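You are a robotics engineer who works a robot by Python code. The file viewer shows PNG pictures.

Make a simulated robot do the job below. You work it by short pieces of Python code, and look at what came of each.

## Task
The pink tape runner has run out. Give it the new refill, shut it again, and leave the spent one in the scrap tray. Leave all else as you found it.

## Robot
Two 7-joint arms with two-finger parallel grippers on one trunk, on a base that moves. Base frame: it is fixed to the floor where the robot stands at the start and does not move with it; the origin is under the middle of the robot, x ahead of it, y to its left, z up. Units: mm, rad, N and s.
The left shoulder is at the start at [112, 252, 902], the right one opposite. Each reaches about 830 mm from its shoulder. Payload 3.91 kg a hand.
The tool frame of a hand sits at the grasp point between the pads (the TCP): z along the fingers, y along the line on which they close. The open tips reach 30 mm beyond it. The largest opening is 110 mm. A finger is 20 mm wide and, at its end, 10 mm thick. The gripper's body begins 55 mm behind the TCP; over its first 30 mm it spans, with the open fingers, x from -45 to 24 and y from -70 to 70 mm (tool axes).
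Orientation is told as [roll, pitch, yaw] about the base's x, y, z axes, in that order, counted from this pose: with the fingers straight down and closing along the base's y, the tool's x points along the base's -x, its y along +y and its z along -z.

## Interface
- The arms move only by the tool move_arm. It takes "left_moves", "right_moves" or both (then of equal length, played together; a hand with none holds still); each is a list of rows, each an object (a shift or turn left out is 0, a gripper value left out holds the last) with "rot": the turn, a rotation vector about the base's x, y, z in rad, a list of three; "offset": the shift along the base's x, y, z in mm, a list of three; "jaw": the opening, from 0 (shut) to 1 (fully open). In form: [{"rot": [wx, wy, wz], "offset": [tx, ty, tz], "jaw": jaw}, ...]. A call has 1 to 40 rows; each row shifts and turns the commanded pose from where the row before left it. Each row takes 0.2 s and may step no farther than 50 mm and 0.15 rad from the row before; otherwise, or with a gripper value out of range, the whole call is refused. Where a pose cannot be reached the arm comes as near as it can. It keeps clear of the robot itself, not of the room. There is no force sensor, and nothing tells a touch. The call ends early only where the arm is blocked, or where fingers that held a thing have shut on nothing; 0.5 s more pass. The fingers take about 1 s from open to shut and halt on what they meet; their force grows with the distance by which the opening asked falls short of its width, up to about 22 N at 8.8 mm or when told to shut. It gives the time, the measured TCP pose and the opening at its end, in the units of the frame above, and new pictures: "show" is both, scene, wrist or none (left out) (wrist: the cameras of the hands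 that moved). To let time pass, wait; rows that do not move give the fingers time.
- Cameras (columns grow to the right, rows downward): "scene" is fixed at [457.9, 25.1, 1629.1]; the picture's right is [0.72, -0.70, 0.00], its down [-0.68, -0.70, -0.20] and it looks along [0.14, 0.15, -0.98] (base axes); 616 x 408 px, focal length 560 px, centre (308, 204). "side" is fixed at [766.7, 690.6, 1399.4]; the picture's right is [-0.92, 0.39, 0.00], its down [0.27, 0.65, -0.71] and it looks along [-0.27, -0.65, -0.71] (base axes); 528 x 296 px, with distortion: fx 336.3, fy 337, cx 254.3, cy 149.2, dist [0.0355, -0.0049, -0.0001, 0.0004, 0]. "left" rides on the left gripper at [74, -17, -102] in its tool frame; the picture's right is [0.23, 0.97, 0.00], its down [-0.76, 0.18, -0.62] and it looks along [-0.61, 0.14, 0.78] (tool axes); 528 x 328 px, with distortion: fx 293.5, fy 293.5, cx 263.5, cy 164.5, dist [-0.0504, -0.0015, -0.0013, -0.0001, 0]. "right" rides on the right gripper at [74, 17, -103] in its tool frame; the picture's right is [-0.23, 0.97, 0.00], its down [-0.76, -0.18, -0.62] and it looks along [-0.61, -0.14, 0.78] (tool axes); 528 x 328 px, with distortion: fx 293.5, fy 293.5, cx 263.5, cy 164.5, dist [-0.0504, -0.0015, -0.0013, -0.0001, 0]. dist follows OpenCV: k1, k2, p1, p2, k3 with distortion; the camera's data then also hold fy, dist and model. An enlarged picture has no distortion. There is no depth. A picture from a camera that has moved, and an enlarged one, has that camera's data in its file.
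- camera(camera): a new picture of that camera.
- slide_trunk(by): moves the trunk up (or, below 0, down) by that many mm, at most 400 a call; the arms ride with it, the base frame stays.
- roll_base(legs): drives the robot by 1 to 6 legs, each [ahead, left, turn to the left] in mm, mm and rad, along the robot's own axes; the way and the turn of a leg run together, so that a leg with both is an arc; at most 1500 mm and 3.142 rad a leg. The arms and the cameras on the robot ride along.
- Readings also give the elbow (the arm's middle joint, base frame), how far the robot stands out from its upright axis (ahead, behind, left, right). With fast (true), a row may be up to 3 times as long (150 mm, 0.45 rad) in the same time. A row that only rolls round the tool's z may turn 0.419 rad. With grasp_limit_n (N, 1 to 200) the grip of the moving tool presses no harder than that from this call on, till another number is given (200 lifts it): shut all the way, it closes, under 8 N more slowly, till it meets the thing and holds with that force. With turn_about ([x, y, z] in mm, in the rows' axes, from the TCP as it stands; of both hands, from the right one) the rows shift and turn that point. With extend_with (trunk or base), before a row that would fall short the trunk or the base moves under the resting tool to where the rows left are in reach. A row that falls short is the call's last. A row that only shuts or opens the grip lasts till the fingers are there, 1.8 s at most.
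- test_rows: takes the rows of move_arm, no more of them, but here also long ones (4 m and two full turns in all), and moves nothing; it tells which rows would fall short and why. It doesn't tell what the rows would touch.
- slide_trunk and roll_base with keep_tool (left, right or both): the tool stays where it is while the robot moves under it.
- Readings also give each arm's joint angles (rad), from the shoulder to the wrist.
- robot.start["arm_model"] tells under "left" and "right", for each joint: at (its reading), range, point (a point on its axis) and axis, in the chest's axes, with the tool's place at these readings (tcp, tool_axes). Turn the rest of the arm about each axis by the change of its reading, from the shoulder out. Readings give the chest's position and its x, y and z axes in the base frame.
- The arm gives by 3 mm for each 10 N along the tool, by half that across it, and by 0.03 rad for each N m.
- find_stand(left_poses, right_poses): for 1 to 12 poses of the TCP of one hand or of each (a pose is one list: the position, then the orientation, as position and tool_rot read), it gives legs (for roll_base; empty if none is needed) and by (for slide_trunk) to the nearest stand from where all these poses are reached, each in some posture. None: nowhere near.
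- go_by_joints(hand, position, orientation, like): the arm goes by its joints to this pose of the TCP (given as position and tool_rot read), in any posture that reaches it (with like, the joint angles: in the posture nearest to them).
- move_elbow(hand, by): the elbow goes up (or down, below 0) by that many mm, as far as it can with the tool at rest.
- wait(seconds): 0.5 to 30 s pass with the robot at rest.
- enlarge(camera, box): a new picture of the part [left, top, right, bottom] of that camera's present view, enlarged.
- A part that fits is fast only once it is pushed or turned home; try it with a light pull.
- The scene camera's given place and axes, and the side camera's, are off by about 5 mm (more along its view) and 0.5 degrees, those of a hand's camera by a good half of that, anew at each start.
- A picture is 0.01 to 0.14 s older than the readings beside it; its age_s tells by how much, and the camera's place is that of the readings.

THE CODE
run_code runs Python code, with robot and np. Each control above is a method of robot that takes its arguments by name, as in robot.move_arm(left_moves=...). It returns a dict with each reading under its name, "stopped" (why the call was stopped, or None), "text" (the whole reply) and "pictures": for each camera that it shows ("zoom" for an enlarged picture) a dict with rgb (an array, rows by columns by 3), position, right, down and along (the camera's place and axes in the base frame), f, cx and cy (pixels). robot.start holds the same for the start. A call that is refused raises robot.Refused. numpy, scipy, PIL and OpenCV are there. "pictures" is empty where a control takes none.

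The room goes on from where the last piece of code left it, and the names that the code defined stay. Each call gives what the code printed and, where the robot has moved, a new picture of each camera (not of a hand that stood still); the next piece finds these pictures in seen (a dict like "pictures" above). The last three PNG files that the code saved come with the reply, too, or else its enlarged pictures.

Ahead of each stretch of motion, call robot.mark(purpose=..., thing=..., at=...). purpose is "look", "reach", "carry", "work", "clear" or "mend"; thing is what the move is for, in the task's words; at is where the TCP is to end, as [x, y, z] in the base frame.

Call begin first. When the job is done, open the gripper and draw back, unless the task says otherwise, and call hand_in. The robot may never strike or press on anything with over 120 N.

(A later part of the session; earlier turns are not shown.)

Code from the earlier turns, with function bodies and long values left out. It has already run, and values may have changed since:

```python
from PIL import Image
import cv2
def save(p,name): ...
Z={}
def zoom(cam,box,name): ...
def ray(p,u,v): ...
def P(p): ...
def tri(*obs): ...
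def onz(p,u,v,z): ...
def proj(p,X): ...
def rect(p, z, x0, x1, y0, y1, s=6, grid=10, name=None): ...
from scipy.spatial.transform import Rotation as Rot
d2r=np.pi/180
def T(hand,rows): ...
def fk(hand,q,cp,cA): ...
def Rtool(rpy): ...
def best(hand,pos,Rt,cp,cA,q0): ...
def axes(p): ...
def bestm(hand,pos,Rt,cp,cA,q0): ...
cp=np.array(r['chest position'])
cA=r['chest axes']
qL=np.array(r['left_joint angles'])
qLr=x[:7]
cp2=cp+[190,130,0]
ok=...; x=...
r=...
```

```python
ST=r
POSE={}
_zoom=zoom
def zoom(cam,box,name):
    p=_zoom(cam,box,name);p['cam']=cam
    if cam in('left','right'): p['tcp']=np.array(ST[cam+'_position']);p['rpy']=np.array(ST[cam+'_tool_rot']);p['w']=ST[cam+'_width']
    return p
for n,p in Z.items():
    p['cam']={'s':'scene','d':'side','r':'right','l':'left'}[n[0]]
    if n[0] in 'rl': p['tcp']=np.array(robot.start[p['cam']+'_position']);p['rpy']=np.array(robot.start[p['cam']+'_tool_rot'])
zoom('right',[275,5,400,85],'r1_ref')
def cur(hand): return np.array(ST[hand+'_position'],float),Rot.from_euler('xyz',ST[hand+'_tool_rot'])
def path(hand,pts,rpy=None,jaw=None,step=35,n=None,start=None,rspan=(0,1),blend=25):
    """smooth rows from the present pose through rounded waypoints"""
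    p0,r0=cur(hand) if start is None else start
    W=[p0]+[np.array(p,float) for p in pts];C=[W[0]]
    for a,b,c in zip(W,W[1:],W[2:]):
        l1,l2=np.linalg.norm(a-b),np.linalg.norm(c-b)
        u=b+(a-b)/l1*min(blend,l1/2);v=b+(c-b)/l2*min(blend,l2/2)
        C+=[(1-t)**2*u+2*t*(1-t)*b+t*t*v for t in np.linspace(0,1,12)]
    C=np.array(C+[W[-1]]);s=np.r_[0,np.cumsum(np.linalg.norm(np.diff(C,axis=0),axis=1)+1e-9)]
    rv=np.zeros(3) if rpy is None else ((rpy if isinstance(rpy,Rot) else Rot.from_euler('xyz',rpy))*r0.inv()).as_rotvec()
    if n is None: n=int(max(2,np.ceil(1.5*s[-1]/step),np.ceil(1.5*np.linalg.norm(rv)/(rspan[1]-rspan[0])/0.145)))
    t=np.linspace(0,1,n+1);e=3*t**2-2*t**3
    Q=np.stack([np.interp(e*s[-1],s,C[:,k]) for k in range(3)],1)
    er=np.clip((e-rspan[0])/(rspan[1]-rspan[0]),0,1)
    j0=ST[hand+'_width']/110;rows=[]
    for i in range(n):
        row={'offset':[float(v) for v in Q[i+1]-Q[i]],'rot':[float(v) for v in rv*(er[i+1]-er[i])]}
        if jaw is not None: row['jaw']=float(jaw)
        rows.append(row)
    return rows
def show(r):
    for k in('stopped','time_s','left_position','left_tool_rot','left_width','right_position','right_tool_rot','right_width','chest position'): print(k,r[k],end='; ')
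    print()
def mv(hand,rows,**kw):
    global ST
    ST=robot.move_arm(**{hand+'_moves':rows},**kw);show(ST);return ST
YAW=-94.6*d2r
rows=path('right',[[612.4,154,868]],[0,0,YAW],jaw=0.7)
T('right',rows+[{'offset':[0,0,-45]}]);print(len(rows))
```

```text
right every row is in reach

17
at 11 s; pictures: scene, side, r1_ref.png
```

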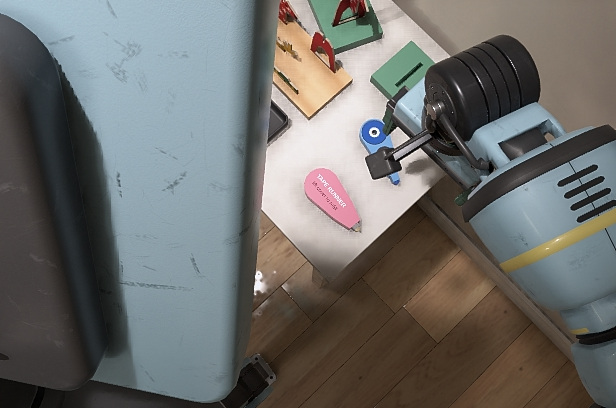

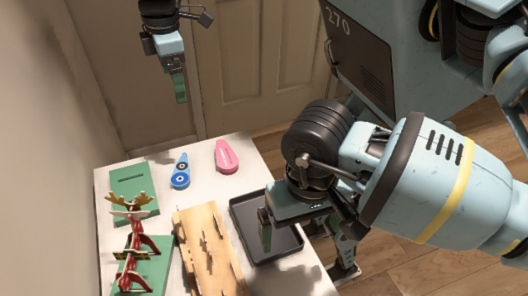

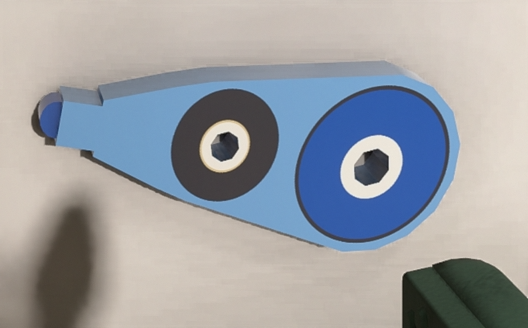

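```python
robot.mark(purpose='reach',thing='cover of the pink tape runner',at=[612.4,154,827])
mv('right',rows)
zoom('right',[130,0,400,200],'r2_run')
zoom('side',[190,90,270,180],'d2_run')
zoom('scene',[280,90,430,250],'s2_run')
```

```text
stopped None; time_s 14.5; left_position [583.2, 457.3, 943.9]; left_tool_rot [-0.002, 0.004, -1.657]; left_width 109.8; right_position [610.1, 151.5, 868.8]; right_tool_rot [0.001, 0.001, -1.653]; right_width 77.1; chest position [226.3, 128.9, 1182.0];
at 14 s; pictures: scene, right, side, r2_run.png, d2_run.png, s2_run.png
```

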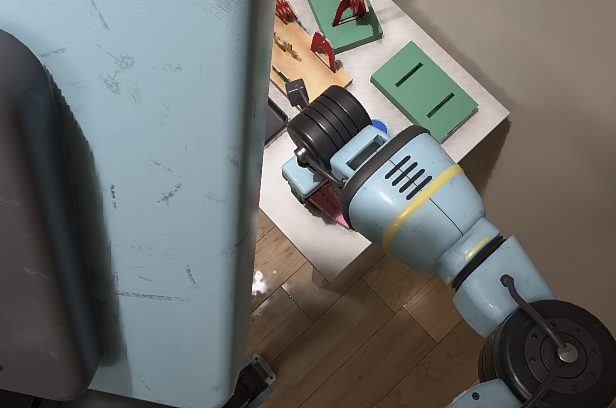

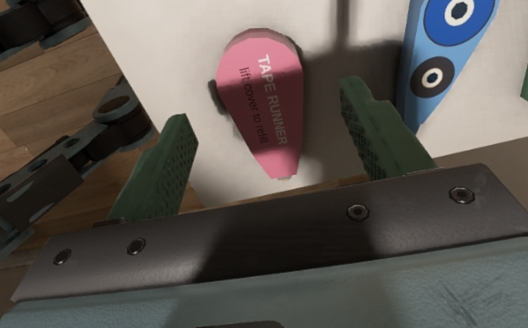

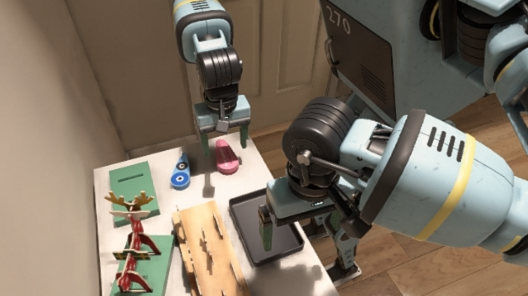

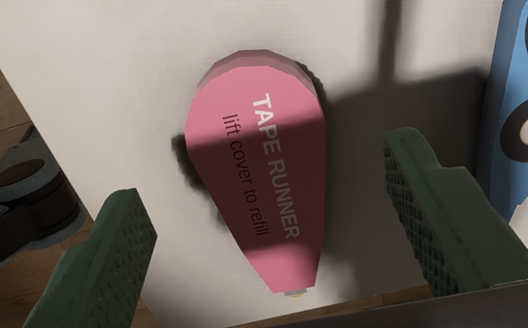

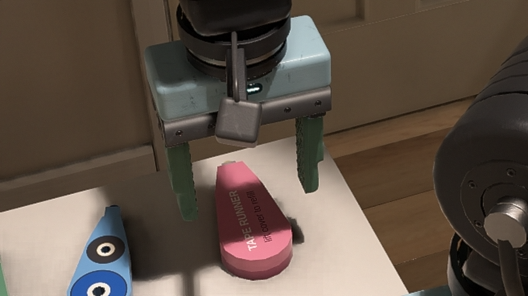

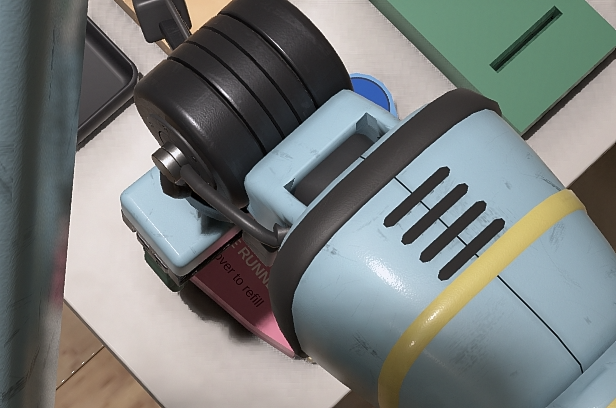

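```python
def bright(n,g=0.6,s=2):
    im=np.asarray(P(n)['rgb']).astype(float)/255
    im=cv2.resize((im**g*255).astype(np.uint8),None,fx=s,fy=s,interpolation=cv2.INTER_CUBIC);Image.fromarray(im).save(n+'.png')
zoom('right',[390,0,510,130],'r2_ref')
zoom('right',[205,20,320,190],'r2_run2')
zoom('right',[145,100,225,165],'r2_fa');bright('r2_fa')
zoom('right',[315,62,395,127],'r2_fb');bright('r2_fb')
zoom('side',[195,125,260,177],'d2_f');bright('d2_f')
```

```text
at 14 s; pictures: r2_fa.png, r2_fb.png, d2_f.png
```

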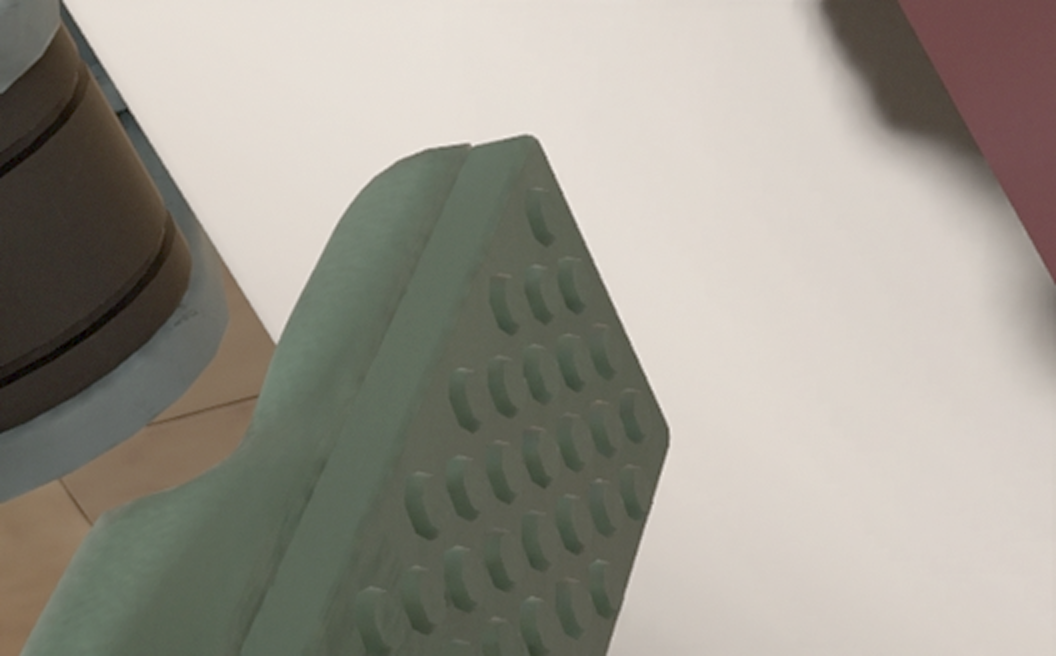

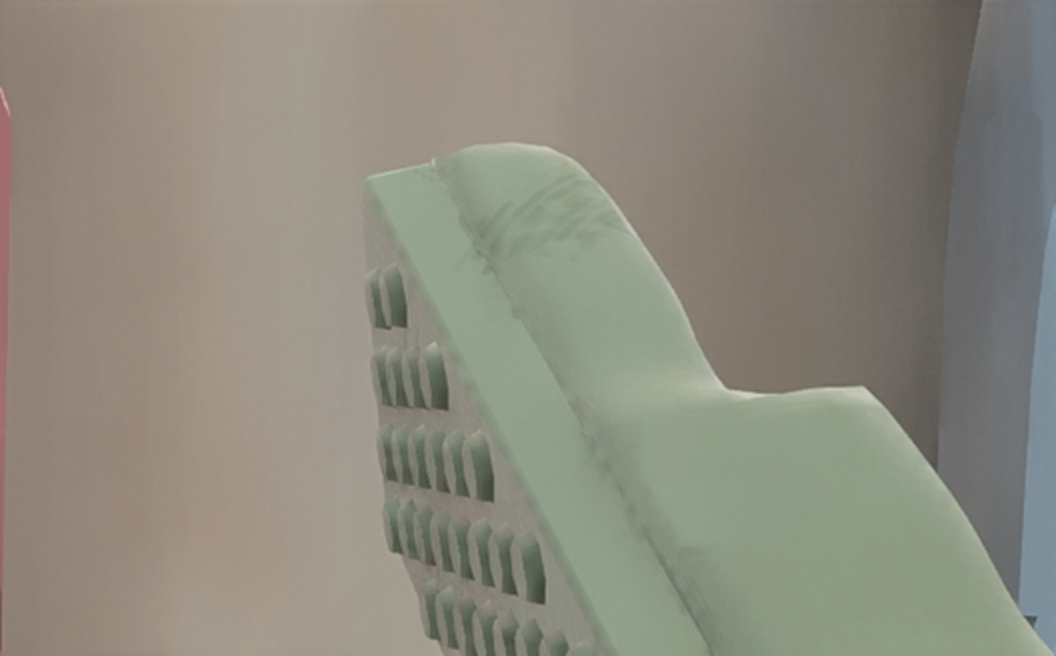

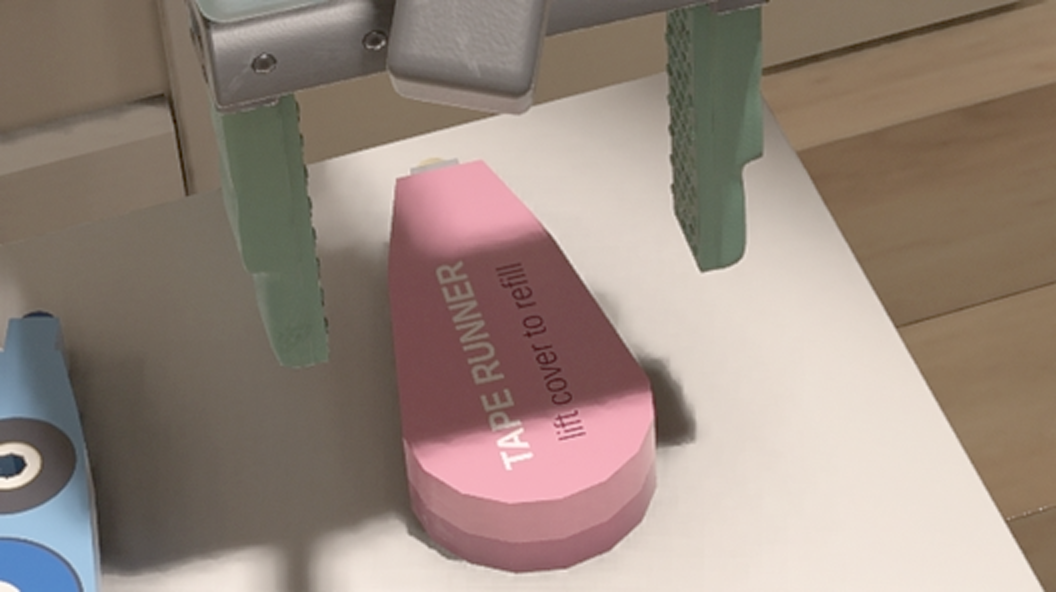

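```python
bright('r2_ref',0.8);bright('r2_run2',0.7);bright('s_run',1.0)
p=Z['r2_fa'];Rt=Rtool(p['rpy'])
for n,s in(('r2_fa',-1),('r2_fb',1)):
    for xx in(10,-10): print(n,xx,proj(n,p['tcp']+Rt@[xx,s*77.1/2,30])*2+.5, proj('d2_f',p['tcp']+Rt@[xx,s*77.1/2,30])*2+.5)
```

```text
r2_fa 10 [524.96 201.83] [715.25 277.44]
r2_fa -10 [666.21 508.47] [687.69 213.42]
r2_fb 10 [321.19 264.27] [349.74 360.92]
r2_fb -10 [351.63 614.68] [327.82 294.1 ]
at 14 s; pictures: r2_ref.png, r2_run2.png, s_run.png
```

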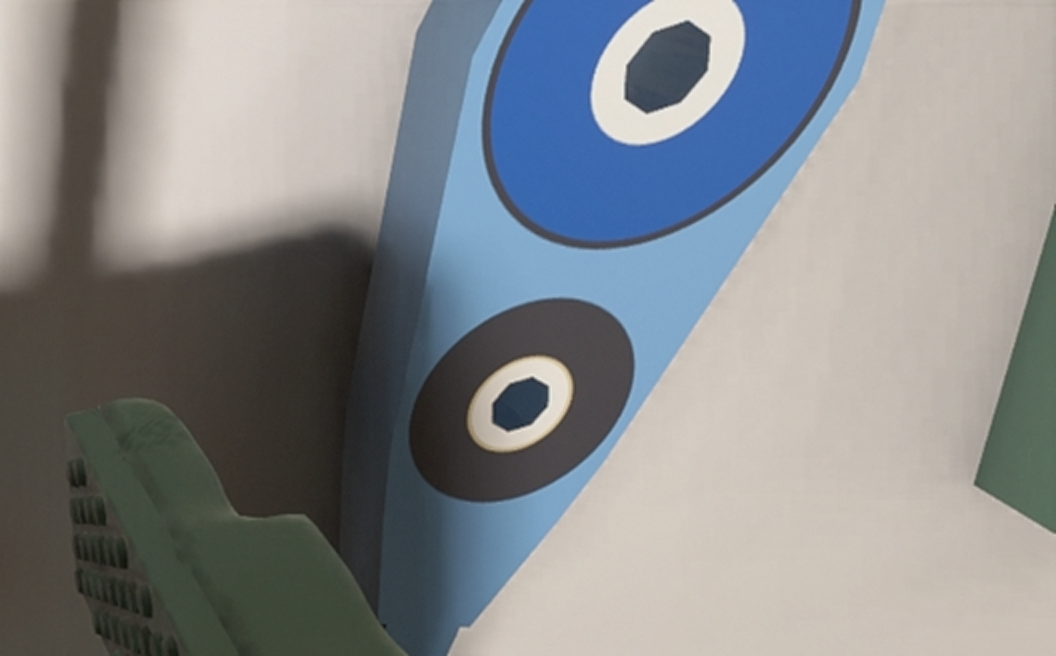

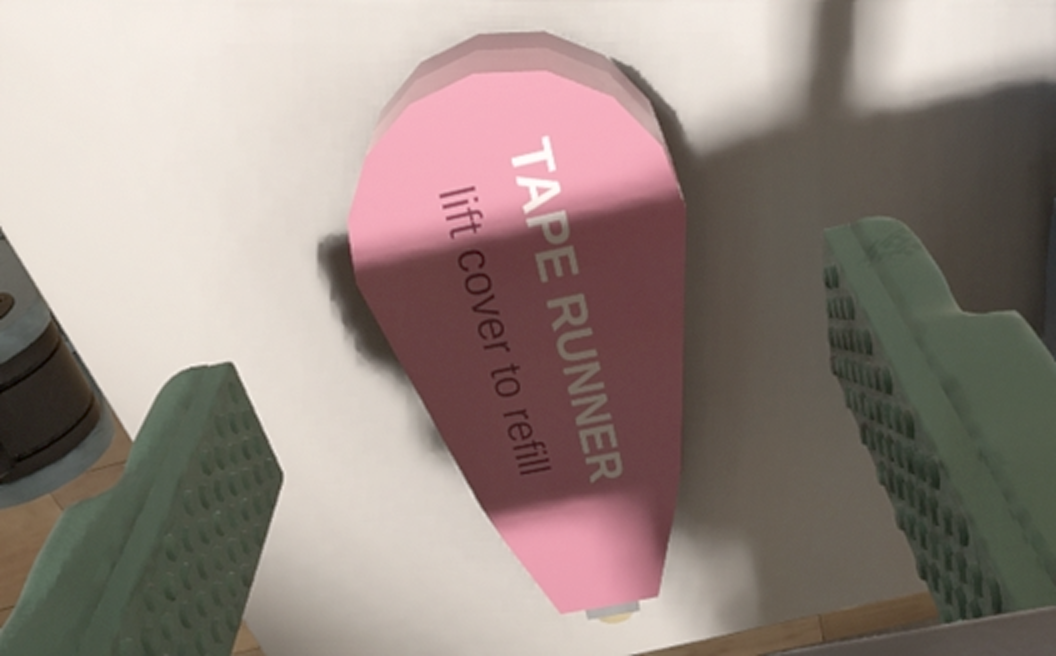

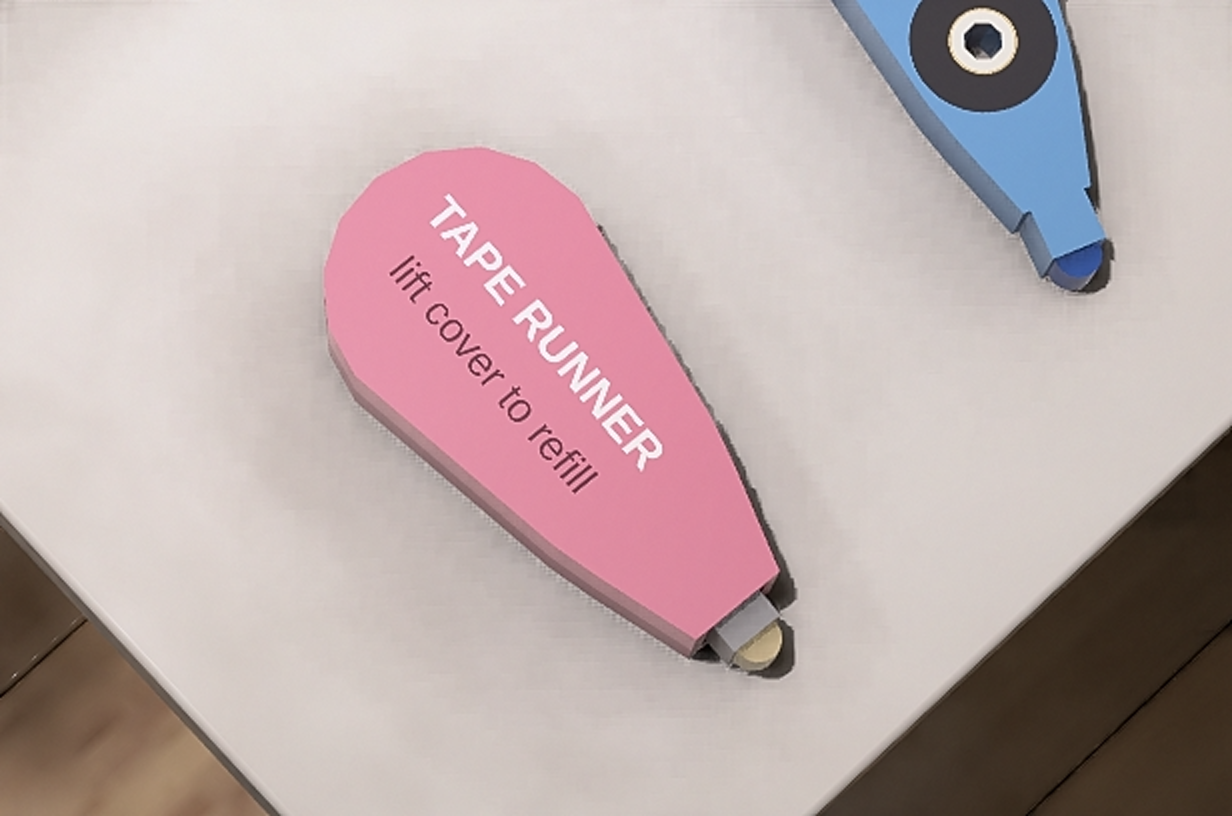

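```python
from scipy.optimize import least_squares
def gray(im):
    g=np.log(im[...,1].astype(np.float32)+8);return cv2.GaussianBlur(g,(0,0),1.5)-cv2.GaussianBlur(g,(0,0),7)
def match(ref,view,X,h=7,srch=9,s=8,Xv=None):
    x,y,z=X;a=gray(rect(ref,z,x-h-4,x+h+4,y-h-4,y+h+4,s,0)[0])[4*s:-4*s,4*s:-4*s]
    if Xv is not None: x,y,z=Xv
    b=gray(rect(view,z,x-h-srch,x+h+srch,y-h-srch,y+h+srch,s,0)[0])
    c=cv2.matchTemplate(b,a,cv2.TM_CCOEFF_NORMED);i,j=np.unravel_index(c.argmax(),c.shape)
    Xn=np.array([x-(i/s-srch),y-(j/s-srch),z]);return proj(view,Xn),c.max(),Xn
OBS=[];PT={}
for nm,X in {'TA':(618,163,806),'lift':(606,161,806),'ER':(614,115,806),'fill':(602,118,806),'cov':(604,147,806)}.items():
    PT[nm]=np.array(X,float);OBS.append((nm,'s_run',*proj('s_run',X)))
    for v in('d_run','r_run','l_run','r2_run2'):
        uv,c,Xn=match('s_run',v,X,h=6)
        print(nm,v,round(float(c),2),Xn-X)
        if c>0.55 and not(v=='l_run' and nm in('ER','fill')) and not(v=='r_run' and nm=='ER'):OBS.append((nm,v,*uv))
for nm,X in {'hubA':onz('s_ref',282.5,123.5,800),'hubB':onz('s_ref',330,227,800)}.items():
    PT[nm]=X;OBS.append((nm,'s_ref',*proj('s_ref',X)))
    for v in('d_ref','r1_ref','r2_ref'):
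        uv,c,Xn=match('s_ref',v,X,h=9);print(nm,v,round(float(c),2),Xn-X,uv);OBS.append((nm,v,*uv))
h2=lambda u,v:((u-.5)/2,(v-.5)/2)
PT['n+']=np.array([616,77,806.]);PT['n-']=np.array([596,79,806.])
OBS+=[('n+','s_nose',338,175),('n-','s_nose',219,273),('n+','d2_f',*h2(397,179)),('n-','d2_f',*h2(484,160)),('n+','r2_run2',*h2(659,596)),('n-','r2_run2',*h2(561,613))]
# fingertip corners: (hand, picture, picture holding that hand's pose, sx, sy, u, v)
FO=[('right','r2_fa','r2_fa',1,-1,*h2(535,131)),('right','r2_fa','r2_fa',-1,-1,*h2(672,434)),('right','r2_fb','r2_fa',1,1,*h2(362,177)),
    ('right','d2_f','r2_fa',1,-1,*h2(701,272)),('right','d2_f','r2_fa',-1,-1,*h2(673,208)),('right','d2_f','r2_fa',1,1,*h2(329,360))]
CAMS=['scene','side','right','left']
def corr(p,c):
    p=dict(P(p));A=np.stack([p['right'],p['down'],p['along']],1)
    p['position']=p['position']+A@c[:3];A=A@Rot.from_rotvec(c[3:]/1000).as_matrix()
    p['right'],p['down'],p['along']=A.T;return p
def BA():
    global CAL,PTS,FG,SH
    names=list(PT);shots=sorted({o[1].split('_')[0] for o in OBS if o[1][0] in'rl'})
    def un(x):
        return dict(zip(CAMS,x[:24].reshape(4,6))),x[24:27],dict(zip(names,x[27:27+3*len(names)].reshape(-1,3))),dict(zip(shots,x[27+3*len(names):].reshape(-1,6)))
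    def res(x):
        cal,fg,pts,sh=un(x);R=[]
        for nm,v,u,w in OBS:
            p=corr(v,cal[Z[v]['cam']]+sh.get(v.split('_')[0],0));R+=list((proj(p,pts[nm])-[u,w])/0.8)
        for hand,v,pv,sx,sy,u,w in FO:
            q=Z[pv];X=q['tcp']+Rtool(q['rpy'])@[sx*(10+fg[0]),sy*(q['w']/2+fg[1]),30+fg[2]]
            R+=list((proj(corr(v,cal[Z[v]['cam']]),X)-[u,w])/(2 if v[0] in 'rl' else 1.2))
        for c in CAMS: R+=list(cal[c]/([4,4,7,7,7,7] if c in('scene','side') else [2.5,2.5,4,5,5,5]))
        R+=list(fg/[.5,.7,.5])
        for s in shots: R+=list(sh[s]/[.4,.4,.4,1.5,1.5,1.5])
        for g in PLANES: 
            zz=np.array([pts[n][2] for n in g]);R+=list((zz-zz.mean())/0.15)
        return np.array(R)
    x0=np.r_[np.zeros(27),np.concatenate([PT[n] for n in names]),np.zeros(6*len(shots))]
    s=least_squares(res,x0);CAL,FG,PTS,SH=un(s.x);sd=un(np.sqrt(np.diag(np.linalg.inv(s.jac.T@s.jac))))
    print('cost',s.cost,len(s.fun)-len(x0),'max',abs(s.fun).max(),abs(s.fun).argmax());print(CAL,FG,SH)
    for n in names: print(n,PTS[n],sd[2][n])
PLANES=[['TA','lift','ER','fill','cov','n+','n-'],['hubA','hubB']]
BA()
C=lambda n:corr(n,CAL[Z[n]['cam']])
```

```text
TA d_run 0.96 [-0.5  -0.62  0.  ]
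TA r_run 0.69 [-9.   -5.75  0.  ]
TA l_run 0.94 [-2.62 -0.88  0.  ]
TA r2_run2 0.95 [-1.75  2.88  0.  ]
lift d_run 0.93 [-0.38 -0.62  0.  ]
lift r_run 0.82 [-9.   -5.88  0.  ]
lift l_run 0.94 [-2.5  -0.88  0.  ]
lift r2_run2 0.92 [-1.38  2.88  0.  ]
ER d_run 0.97 [-0.38 -0.62  0.  ]
ER r_run 0.54 [-8.75  1.    0.  ]
ER l_run 1.0 [-0.12  0.    0.  ]
ER r2_run2 0.95 [-1.5   4.25  0.  ]
fill d_run 0.93 [-0.38 -0.62  0.  ]
fill r_run 0.96 [-9.   -5.12  0.  ]
fill l_run 0.83 [-1.62  3.    0.  ]
fill r2_run2 0.92 [-1.25  4.12  0.  ]
cov d_run 0.93 [-0.38 -0.62  0.  ]
cov r_run 0.83 [-9.  -5.5  0. ]
cov l_run 0.91 [-2.5  -0.88  0.  ]
cov r2_run2 0.92 [-1.38  3.38  0.  ]
hubA d_ref 0.86 [-0.38  0.12  0.  ] [246.94 196.95]
hubA r1_ref 0.91 [-6.62 -3.12  0.  ] [370.92 167.54]
hubA r2_ref 0.46 [-4.88  3.5   0.  ] [333.63  33.3 ]
hubB d_ref 0.85 [-0.25  0.12  0.  ] [260.34 119.61]
hubB r1_ref 0.96 [-6.25 -2.75  0.  ] [223.78 145.63]
hubB r2_ref 0.88 [-4.38  4.62  0.  ] [258.81 202.42]
cost 16.21311413023509 66 max 1.8916464813303553 97
{'scene': array([-2.71,  3.08, -5.2 , -2.31,  0.96,  0.68]), 'side': array([ 5.58,  1.18, -5.17,  0.67, -2.3 ,  0.65]), 'right': array([-1.57,  4.73, -0.11,  4.48,  2.62,  0.79]), 'left': array([ 0.63, -2.23, -0.06,  2.37,  0.79,  2.4 ])} [-0.14  0.83  0.09] {'l': array([ 0.02, -0.06, -0.  ,  0.21,  0.07,  0.22]), 'r': array([ 0.06, -0.24, -0.11,  1.28,  0.7 , -0.85]), 'r1': array([ 0.18, -0.23, -0.15,  1.23,  0.88,  0.21]), 'r2': array([ 0.17, -0.1 ,  0.1 , -0.51, -0.28,  0.76])}
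TA [613.89 161.15 802.14] [0.34 0.59 0.93]
lift [601.84 159.11 802.12] [0.34 0.59 0.92]
ER [609.96 112.74 802.13] [0.36 0.64 0.92]
fill [597.79 115.78 802.13] [0.35 0.59 0.91]
cov [599.79 145.08 802.15] [0.34 0.6  0.91]
hubA [728.87 157.97 795.4 ] [0.52 0.59 1.07]
hubB [714.09 120.38 795.38] [0.47 0.59 1.06]
n+ [612.17  74.56 802.05] [0.36 0.67 0.92]
n- [592.06  76.2  802.04] [0.37 0.68 0.92]
at 14 s; pictures: none, as the robot has not moved
```

```python
OBS=[o for o in OBS if o[1]!='r_run']
for nm in('TA','lift','fill','cov'):
    uv,c,Xn=match('s_run','r_run',PT[nm],h=6,Xv=PT[nm]+[-9,-5,0]);print(nm,c,Xn-PT[nm]);OBS.append((nm,'r_run',*uv))
BA()
zc=PTS['TA'][2];zr=PTS['hubA'][2]
def below(p,X,u,v):
    zs=np.arange(-40,10,.05);Q=X+np.outer(zs,[0,0,1]);e=np.linalg.norm(proj(p,Q)-[u,v],axis=1);return Q[e.argmin(),2],e.min()
p=C('d2_f');X=onz(p,*h2(515,503),zc);print(X,below(p,X,*h2(518,541)),below(p,X,*h2(521,572)))
p=C('d_ref');X=onz(p,238,243,zr);print(X,below(p,X,243,268))
p=C('r_run');X=onz(p,369,83,zc);print(X,below(p,X,343,67),below(p,X,322,55))
rect(C('s_run'),zc,560,650,55,205,name='rect_run')
rect(C('r2_run2'),zc,560,650,55,205,name='rect_run2')
```

```text
TA 0.97686434 [-9.5  -5.75  0.  ]
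lift 0.9506852 [-9.38 -5.75  0.  ]
fill 0.96280193 [-9.12 -5.12  0.  ]
cov 0.944748 [-9.25 -5.5   0.  ]
cost 15.546002892610101 66 max 1.8788003311418382 97
{'scene': array([-2.67,  3.06, -5.59, -2.39,  0.93,  0.6 ]), 'side': array([ 5.76,  1.2 , -5.43,  0.68, -2.49,  0.68]), 'right': array([-1.52,  4.7 , -0.16,  4.19,  2.29,  1.06]), 'left': array([ 0.63, -2.26, -0.01,  2.54,  0.74,  2.29])} [-0.14  0.85  0.09] {'l': array([ 0.02, -0.06, -0.  ,  0.23,  0.07,  0.21]), 'r': array([ 0.06, -0.22, -0.1 ,  1.15,  0.53, -0.57]), 'r1': array([ 0.18, -0.24, -0.15,  1.3 ,  0.87,  0.17]), 'r2': array([ 0.16, -0.11,  0.08, -0.49, -0.17,  0.59])}
TA [613.85 161.13 802.08] [0.34 0.59 0.93]
lift [601.8  159.12 802.09] [0.34 0.59 0.92]
ER [609.95 112.69 802.08] [0.36 0.64 0.92]
fill [597.83 115.71 802.09] [0.35 0.59 0.91]
cov [599.8  145.03 802.09] [0.34 0.6  0.91]
hubA [728.91 157.94 795.36] [0.52 0.59 1.07]
hubB [714.12 120.34 795.35] [0.47 0.59 1.06]
n+ [612.17  74.48 802.  ] [0.36 0.67 0.92]
n- [592.05  76.13 801.99] [0.37 0.68 0.92]
[619.94 178.21 802.08] (np.float64(790.0770370836407), np.float64(0.08889403161738667)) (np.float64(780.0770370836412), np.float64(0.032441607610348165))
[737.53 179.05 795.36] (np.float64(780.3138635844975), np.float64(1.2647521568190014))
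[582.93 155.63 802.08] (np.float64(789.5770370836407), np.float64(1.2724809187497752)) (np.float64(779.1270370836413), np.float64(1.3250812089514574))
at 14 s; pictures: rect_run.png, rect_run2.png
```

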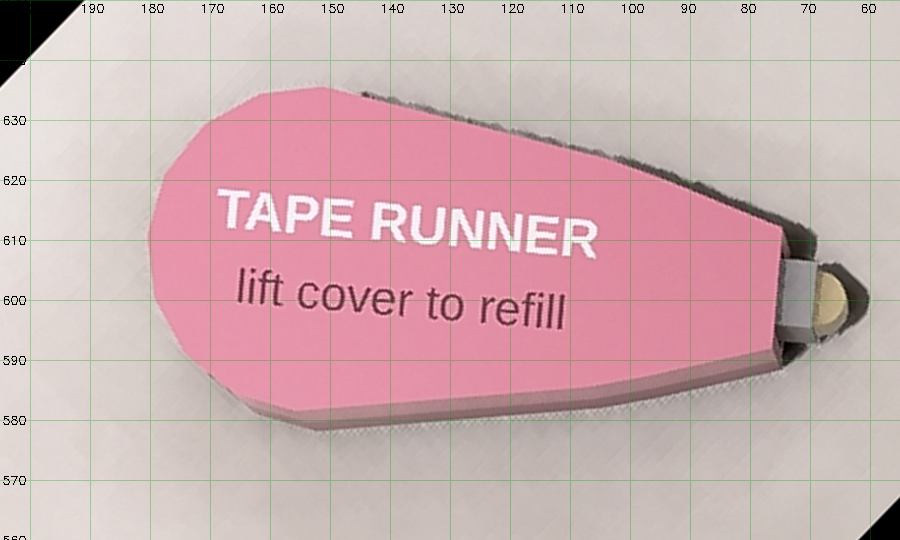

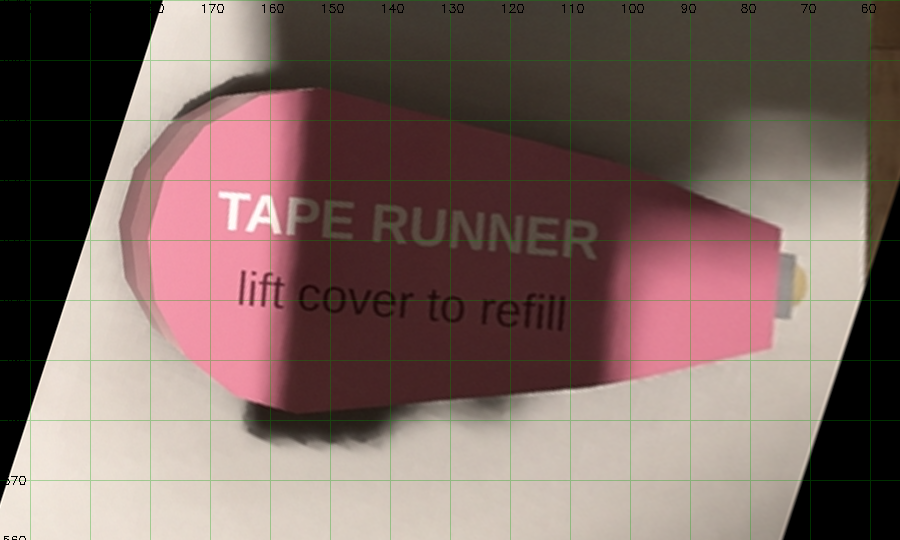

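```python
G=np.array([608.2,151.0,823.0])
robot.mark(purpose='reach',thing='cover of the pink tape runner',at=list(G))
mv('right',path('right',[G],[0,0,YAW],n=5))
zoom('right',[130,20,400,230],'r3_run')
zoom('side',[195,125,260,177],'d3_f');bright('d3_f')
```

```text
stopped None; time_s 15.8; left_position [583.2, 457.4, 943.9]; left_tool_rot [-0.002, 0.004, -1.657]; left_width 109.8; right_position [607.9, 150.6, 822.2]; right_tool_rot [0.002, 0.001, -1.651]; right_width 77.1; chest position [226.3, 128.9, 1182.0];
at 16 s; pictures: scene, right, side, r3_run.png, d3_f.png
```

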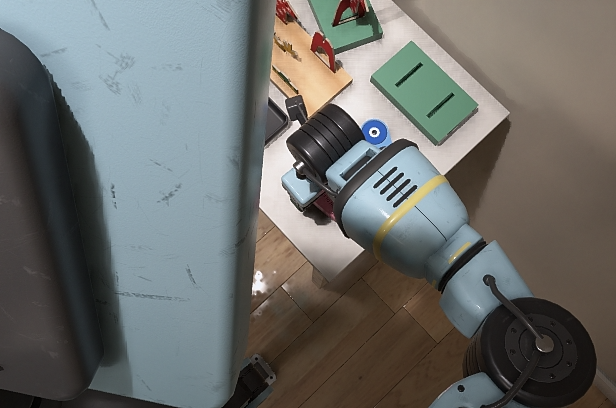

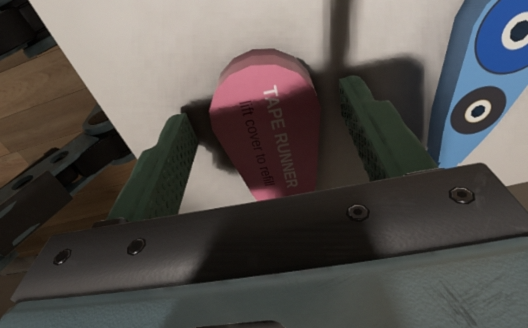

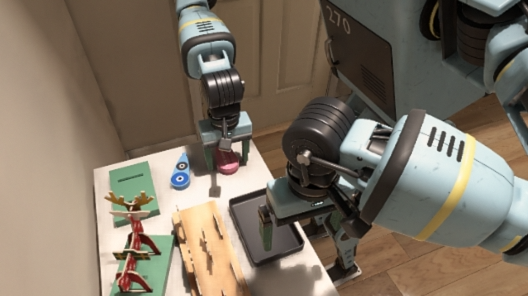

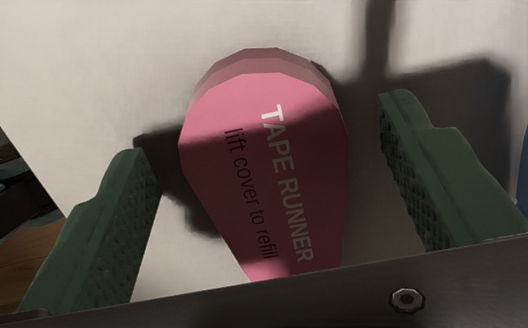

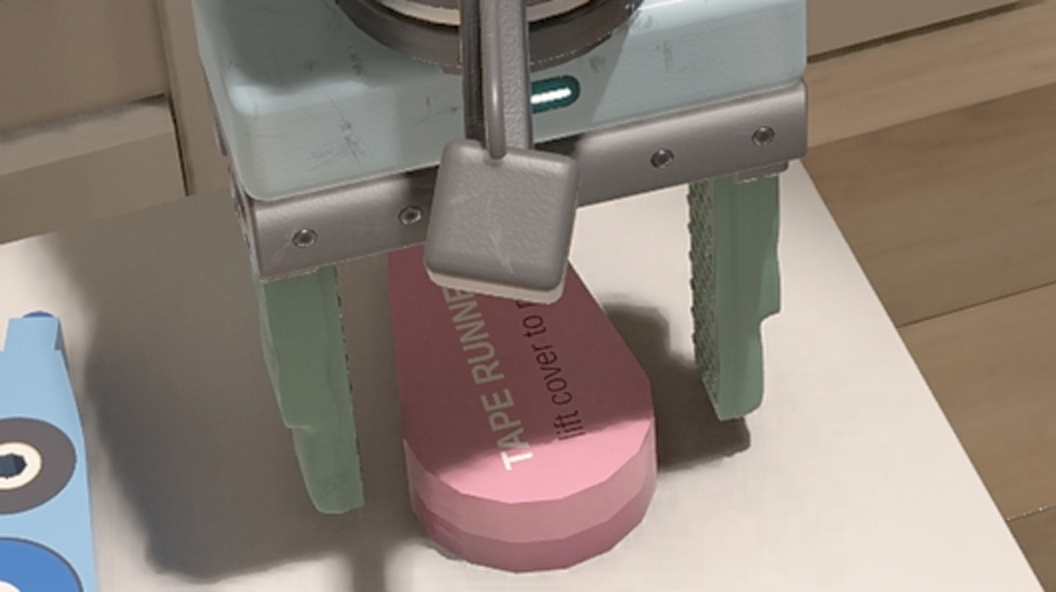

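```python
zoom('right',[425,0,528,160],'r3_ref')
def addobs(view,names,ref,h=6,thr=.7):
    for nm in names:
        uv,c,Xn=match(C(ref),C(view),PTS[nm],h=h,srch=6);print(nm,view,round(float(c),2),Xn-PTS[nm])
        if c>thr: OBS.append((nm,view,*uv))
addobs('r3_run',['TA','lift','cov'],'s_run');addobs('r3_ref',['hubB'],'s_ref',h=9)
FO+=[('right','d3_f','r3_run',1,-1,*h2(718,421)),('right','d3_f','r3_run',1,1,*h2(363,506))]
BA()
```

```text
TA r3_run 0.95 [ 0.   -1.12  0.  ]
lift r3_run 0.96 [ 0.   -1.12  0.  ]
cov r3_run 0.97 [ 0.   -1.12  0.  ]
hubB r3_ref 0.94 [ 0.5  -0.62  0.  ]
cost 18.613020530779387 78 max 1.8089738712217938 109
{'scene': array([-2.51,  3.16, -4.58, -2.43,  1.21, -0.23]), 'side': array([ 6.49,  1.71, -4.  ,  1.49, -3.82,  0.98]), 'right': array([-1.51,  4.52,  0.19,  3.56,  2.18,  1.39]), 'left': array([ 0.34, -2.2 ,  0.02,  2.43,  0.45,  2.28])} [-0.15  0.75  0.06] {'l': array([ 0.01, -0.06,  0.  ,  0.22,  0.04,  0.21]), 'r': array([ 0.05, -0.22, -0.08,  1.11,  0.43, -0.6 ]), 'r1': array([ 0.13, -0.29, -0.15,  1.5 ,  0.68,  0.  ]), 'r2': array([ 0.31,  0.06,  0.06, -0.85,  0.48,  0.17]), 'r3': array([-0.07, -0.37, -0.03,  0.68, -0.37,  0.8 ])}
TA [613.98 160.73 802.16] [0.27 0.53 0.86]
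lift [601.95 158.73 802.17] [0.28 0.53 0.85]
ER [610.12 112.39 802.16] [0.31 0.59 0.85]
fill [598.01 115.39 802.16] [0.3  0.53 0.84]
cov [599.95 144.65 802.17] [0.28 0.54 0.84]
hubA [728.9  157.65 795.44] [0.47 0.54 0.94]
hubB [714.17 120.14 795.41] [0.43 0.54 0.93]
n+ [612.36  74.22 802.09] [0.31 0.62 0.85]
n- [592.27  75.85 802.07] [0.32 0.63 0.85]
at 16 s; pictures: r3_ref.png
```

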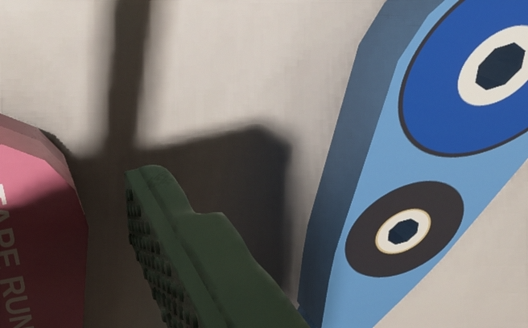

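```python
mv('right',[{'jaw':0}],grasp_limit_n=12)
zoom('right',[130,20,400,230],'r4_run');zoom('side',[195,125,260,177],'d4_f');GRIP=dict(ST)
robot.mark(purpose='work',thing='cover of the pink tape runner',at=[608,151,840])
mv('right',[{'offset':[0,0,d]} for d in(2,4,6,6)])
zoom('right',[130,20,400,230],'r5_run');zoom('side',[195,125,260,177],'d5_f');bright('d5_f');bright('d4_f')
```

```text
stopped None; time_s 17.4; left_position [583.2, 457.4, 943.8]; left_tool_rot [-0.002, 0.004, -1.657]; left_width 109.8; right_position [607.9, 150.5, 821.9]; right_tool_rot [0.002, 0.001, -1.651]; right_width 53.3; chest position [226.3, 128.9, 1182.0]; 
stopped None; time_s 18.7; left_position [583.2, 457.3, 943.8]; left_tool_rot [-0.002, 0.004, -1.657]; left_width 109.8; right_position [608.7, 151.2, 841.2]; right_tool_rot [0.002, 0.001, -1.651]; right_width 53.4; chest position [226.3, 128.8, 1182.0];
at 19 s; pictures: scene, right, side, r5_run.png, d5_f.png, d4_f.png
```

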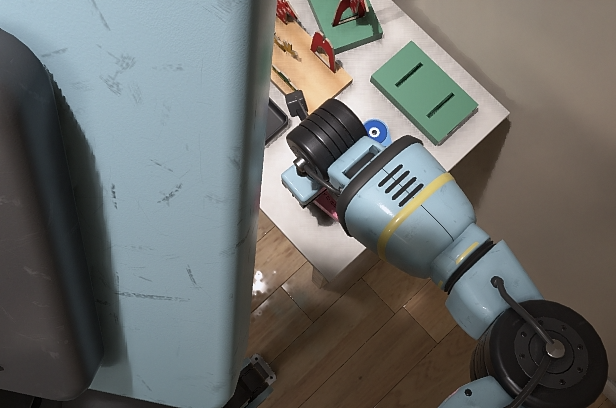

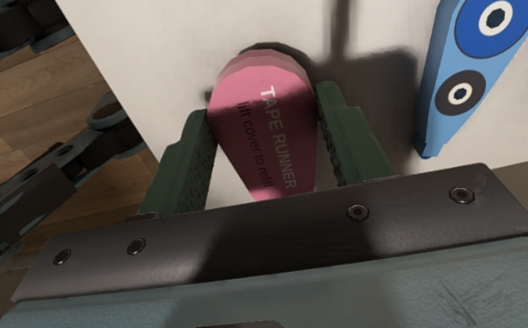

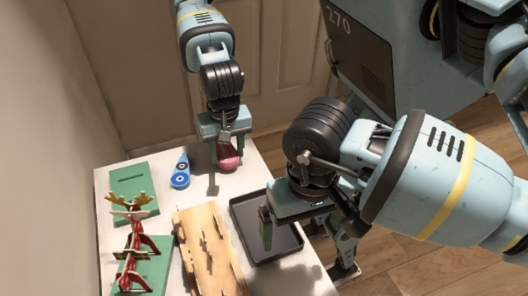

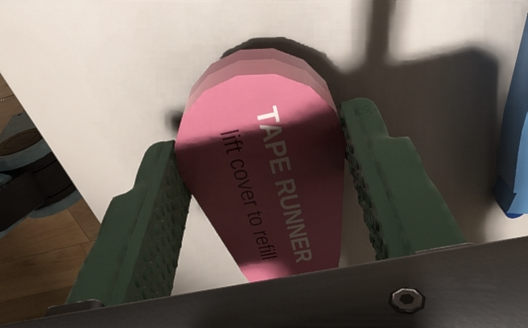

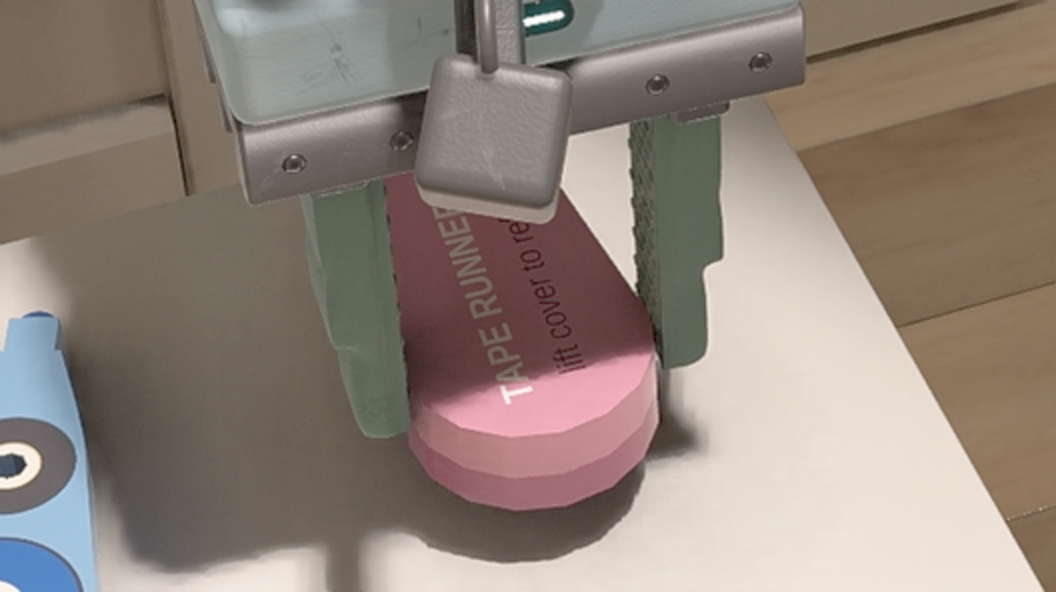

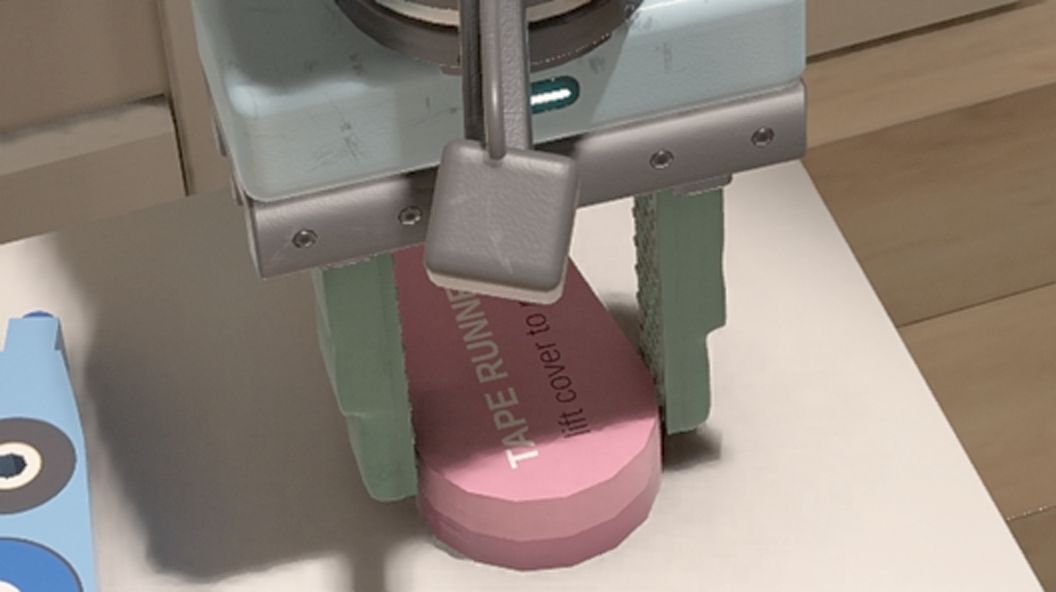

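```python
zoom('right',[180,85,250,150],'r5_fa');bright('r5_fa',.5)
zoom('right',[280,60,350,125],'r5_fb');bright('r5_fb',.5)
zoom('scene',[285,170,375,240],'s5_run');bright('s5_run',.6)
for v in('r4_run','r5_run','d5_f'):
  for nm in('TA','lift','cov','fill'):
    X=PTS[nm]+([0,0,0] if v[1]=='4' else [0.8,0.7,19.3])
    uv,c,Xn=match(C('s_run'),C(v),PTS[nm],h=6,Xv=X);print(v,nm,round(float(c),2),Xn-X)
```

```text
r4_run TA 0.95 [-1.38 -0.75  0.  ]
r4_run lift 0.94 [-1.38 -0.88  0.  ]
r4_run cov 0.96 [-1.12 -0.88  0.  ]
r4_run fill 0.95 [-0.75 -0.75  0.  ]
r5_run TA 0.94 [-3.25 -1.38  0.  ]
r5_run lift 0.94 [-3.12 -1.5   0.  ]
r5_run cov 0.95 [-2.88 -1.38  0.  ]
r5_run fill 0.93 [-2.5  -0.88  0.  ]
d5_f TA 0.91 [-2.12 -1.12  0.  ]
d5_f lift 0.91 [-2.12 -1.25  0.  ]
d5_f cov 0.92 [-1.88 -1.38  0.  ]
d5_f fill 0.32 [-1.62 -1.38  0.  ]
at 19 s; pictures: r5_fa.png, r5_fb.png, s5_run.png
```

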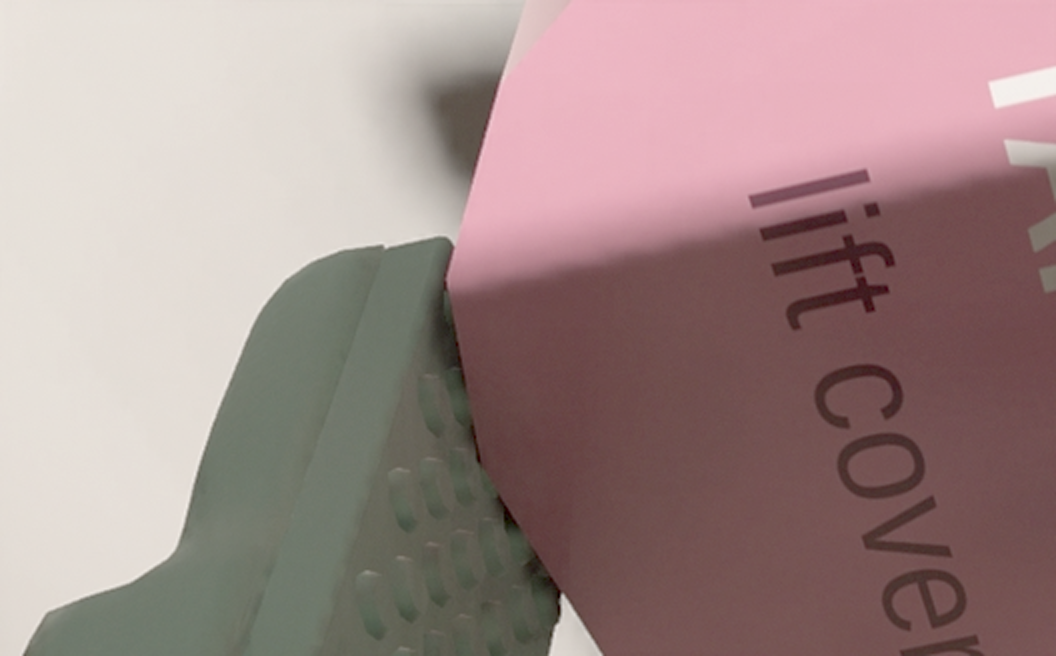

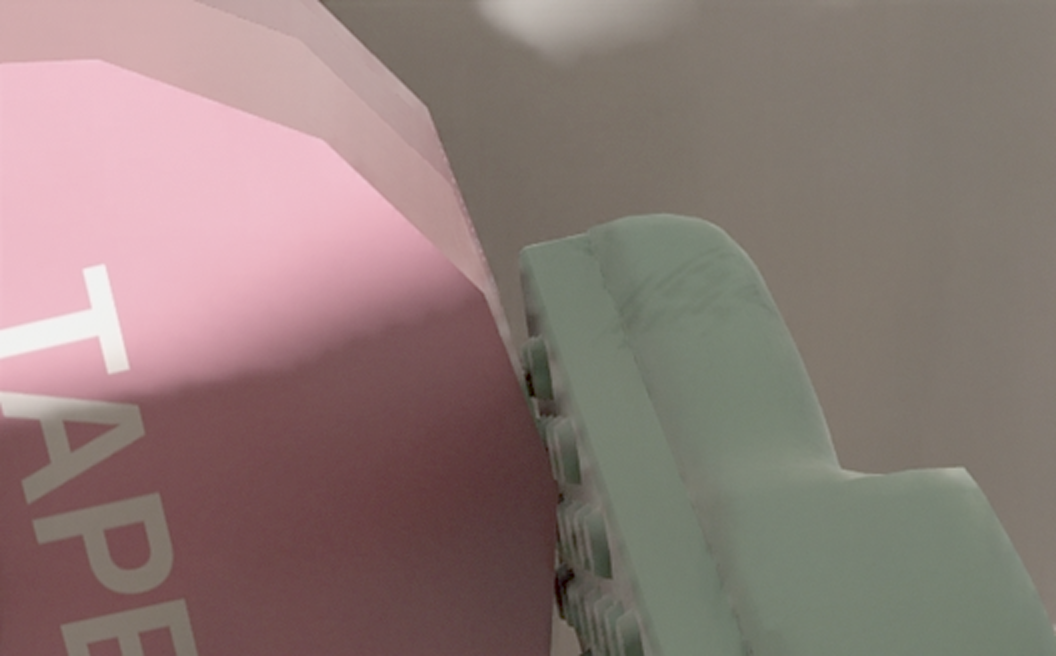

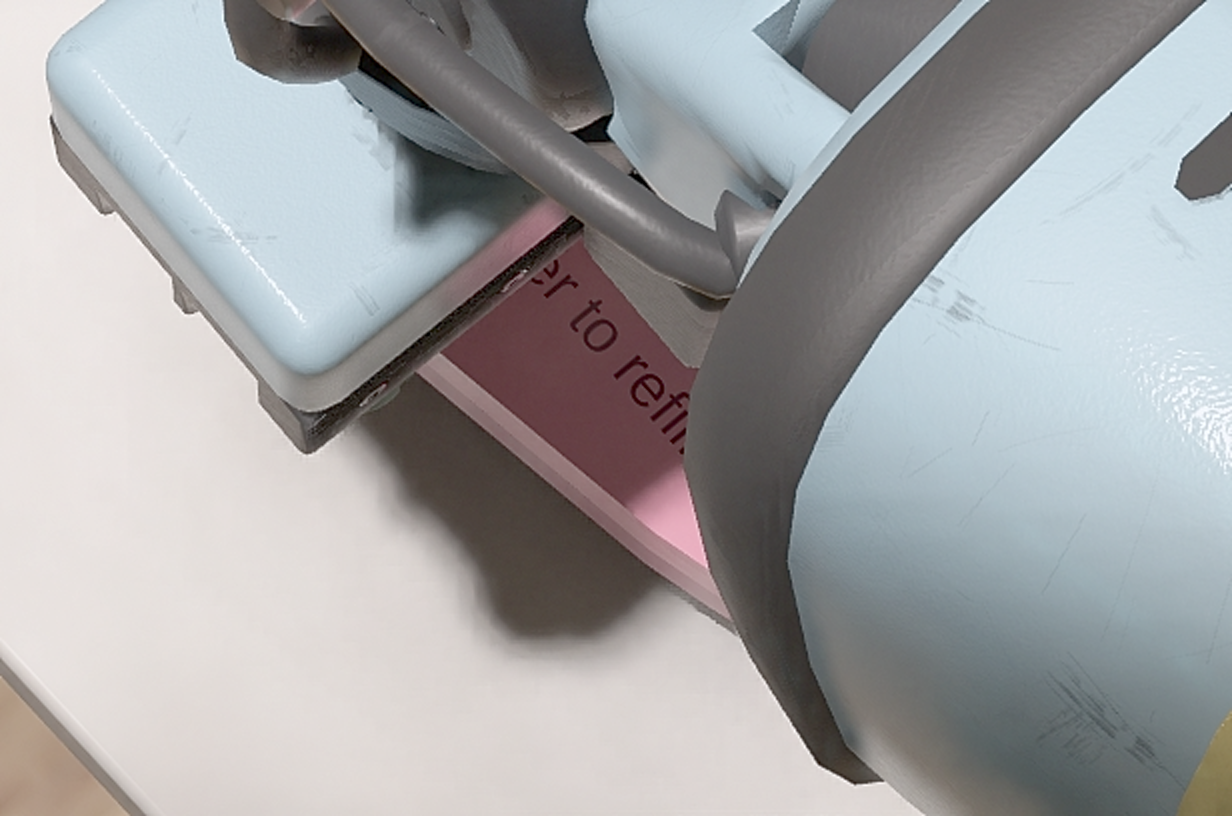

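```python
r=robot.camera(camera='right');print(r['text'])
for n in('r2_run','r3_run','r3_ref','r4_run','r5_run','r5_fa'):
    p=Z[n];print(n,p['position'],p['tcp'],Rtool(p['rpy']).T@(p['position']-p['tcp']),p['age_s'])
a=np.asarray(Z['r4_run']['rgb']);b=np.asarray(Z['r5_run']['rgb']);c=np.asarray(Z['r3_run']['rgb'])
im=np.stack([a[...,1],b[...,1],b[...,1]],-1).astype(np.uint8)
Image.fromarray(cv2.resize(im,None,fx=2,fy=2)).save('cmp.png')
zoom('side',[205,140,250,175],'d5_g');bright('d5_g')
```

```text
taken
r2_run [634.7 224.6 971.3] [610.1 151.5 868.8] [  74.98   18.62 -102.41] 0.02
r3_run [631.9 223.5 925.3] [607.9 150.6 822.2] [  74.69   18.29 -102.99] 0.031
r3_ref [631.9 223.5 925.3] [607.9 150.6 822.2] [  74.69   18.29 -102.99] 0.031
r4_run [631.8 223.3 925. ] [607.9 150.5 821.9] [  74.58   18.2  -102.99] 0.025
r5_run [630.5 222.8 943.1] [608.7 151.2 841.2] [  73.22   16.2  -101.79] 0.043
r5_fa [630.5 222.8 943.1] [608.7 151.2 841.2] [  73.22   16.2  -101.79] 0.043
at 19 s; pictures: cmp.png, d5_g.png
```

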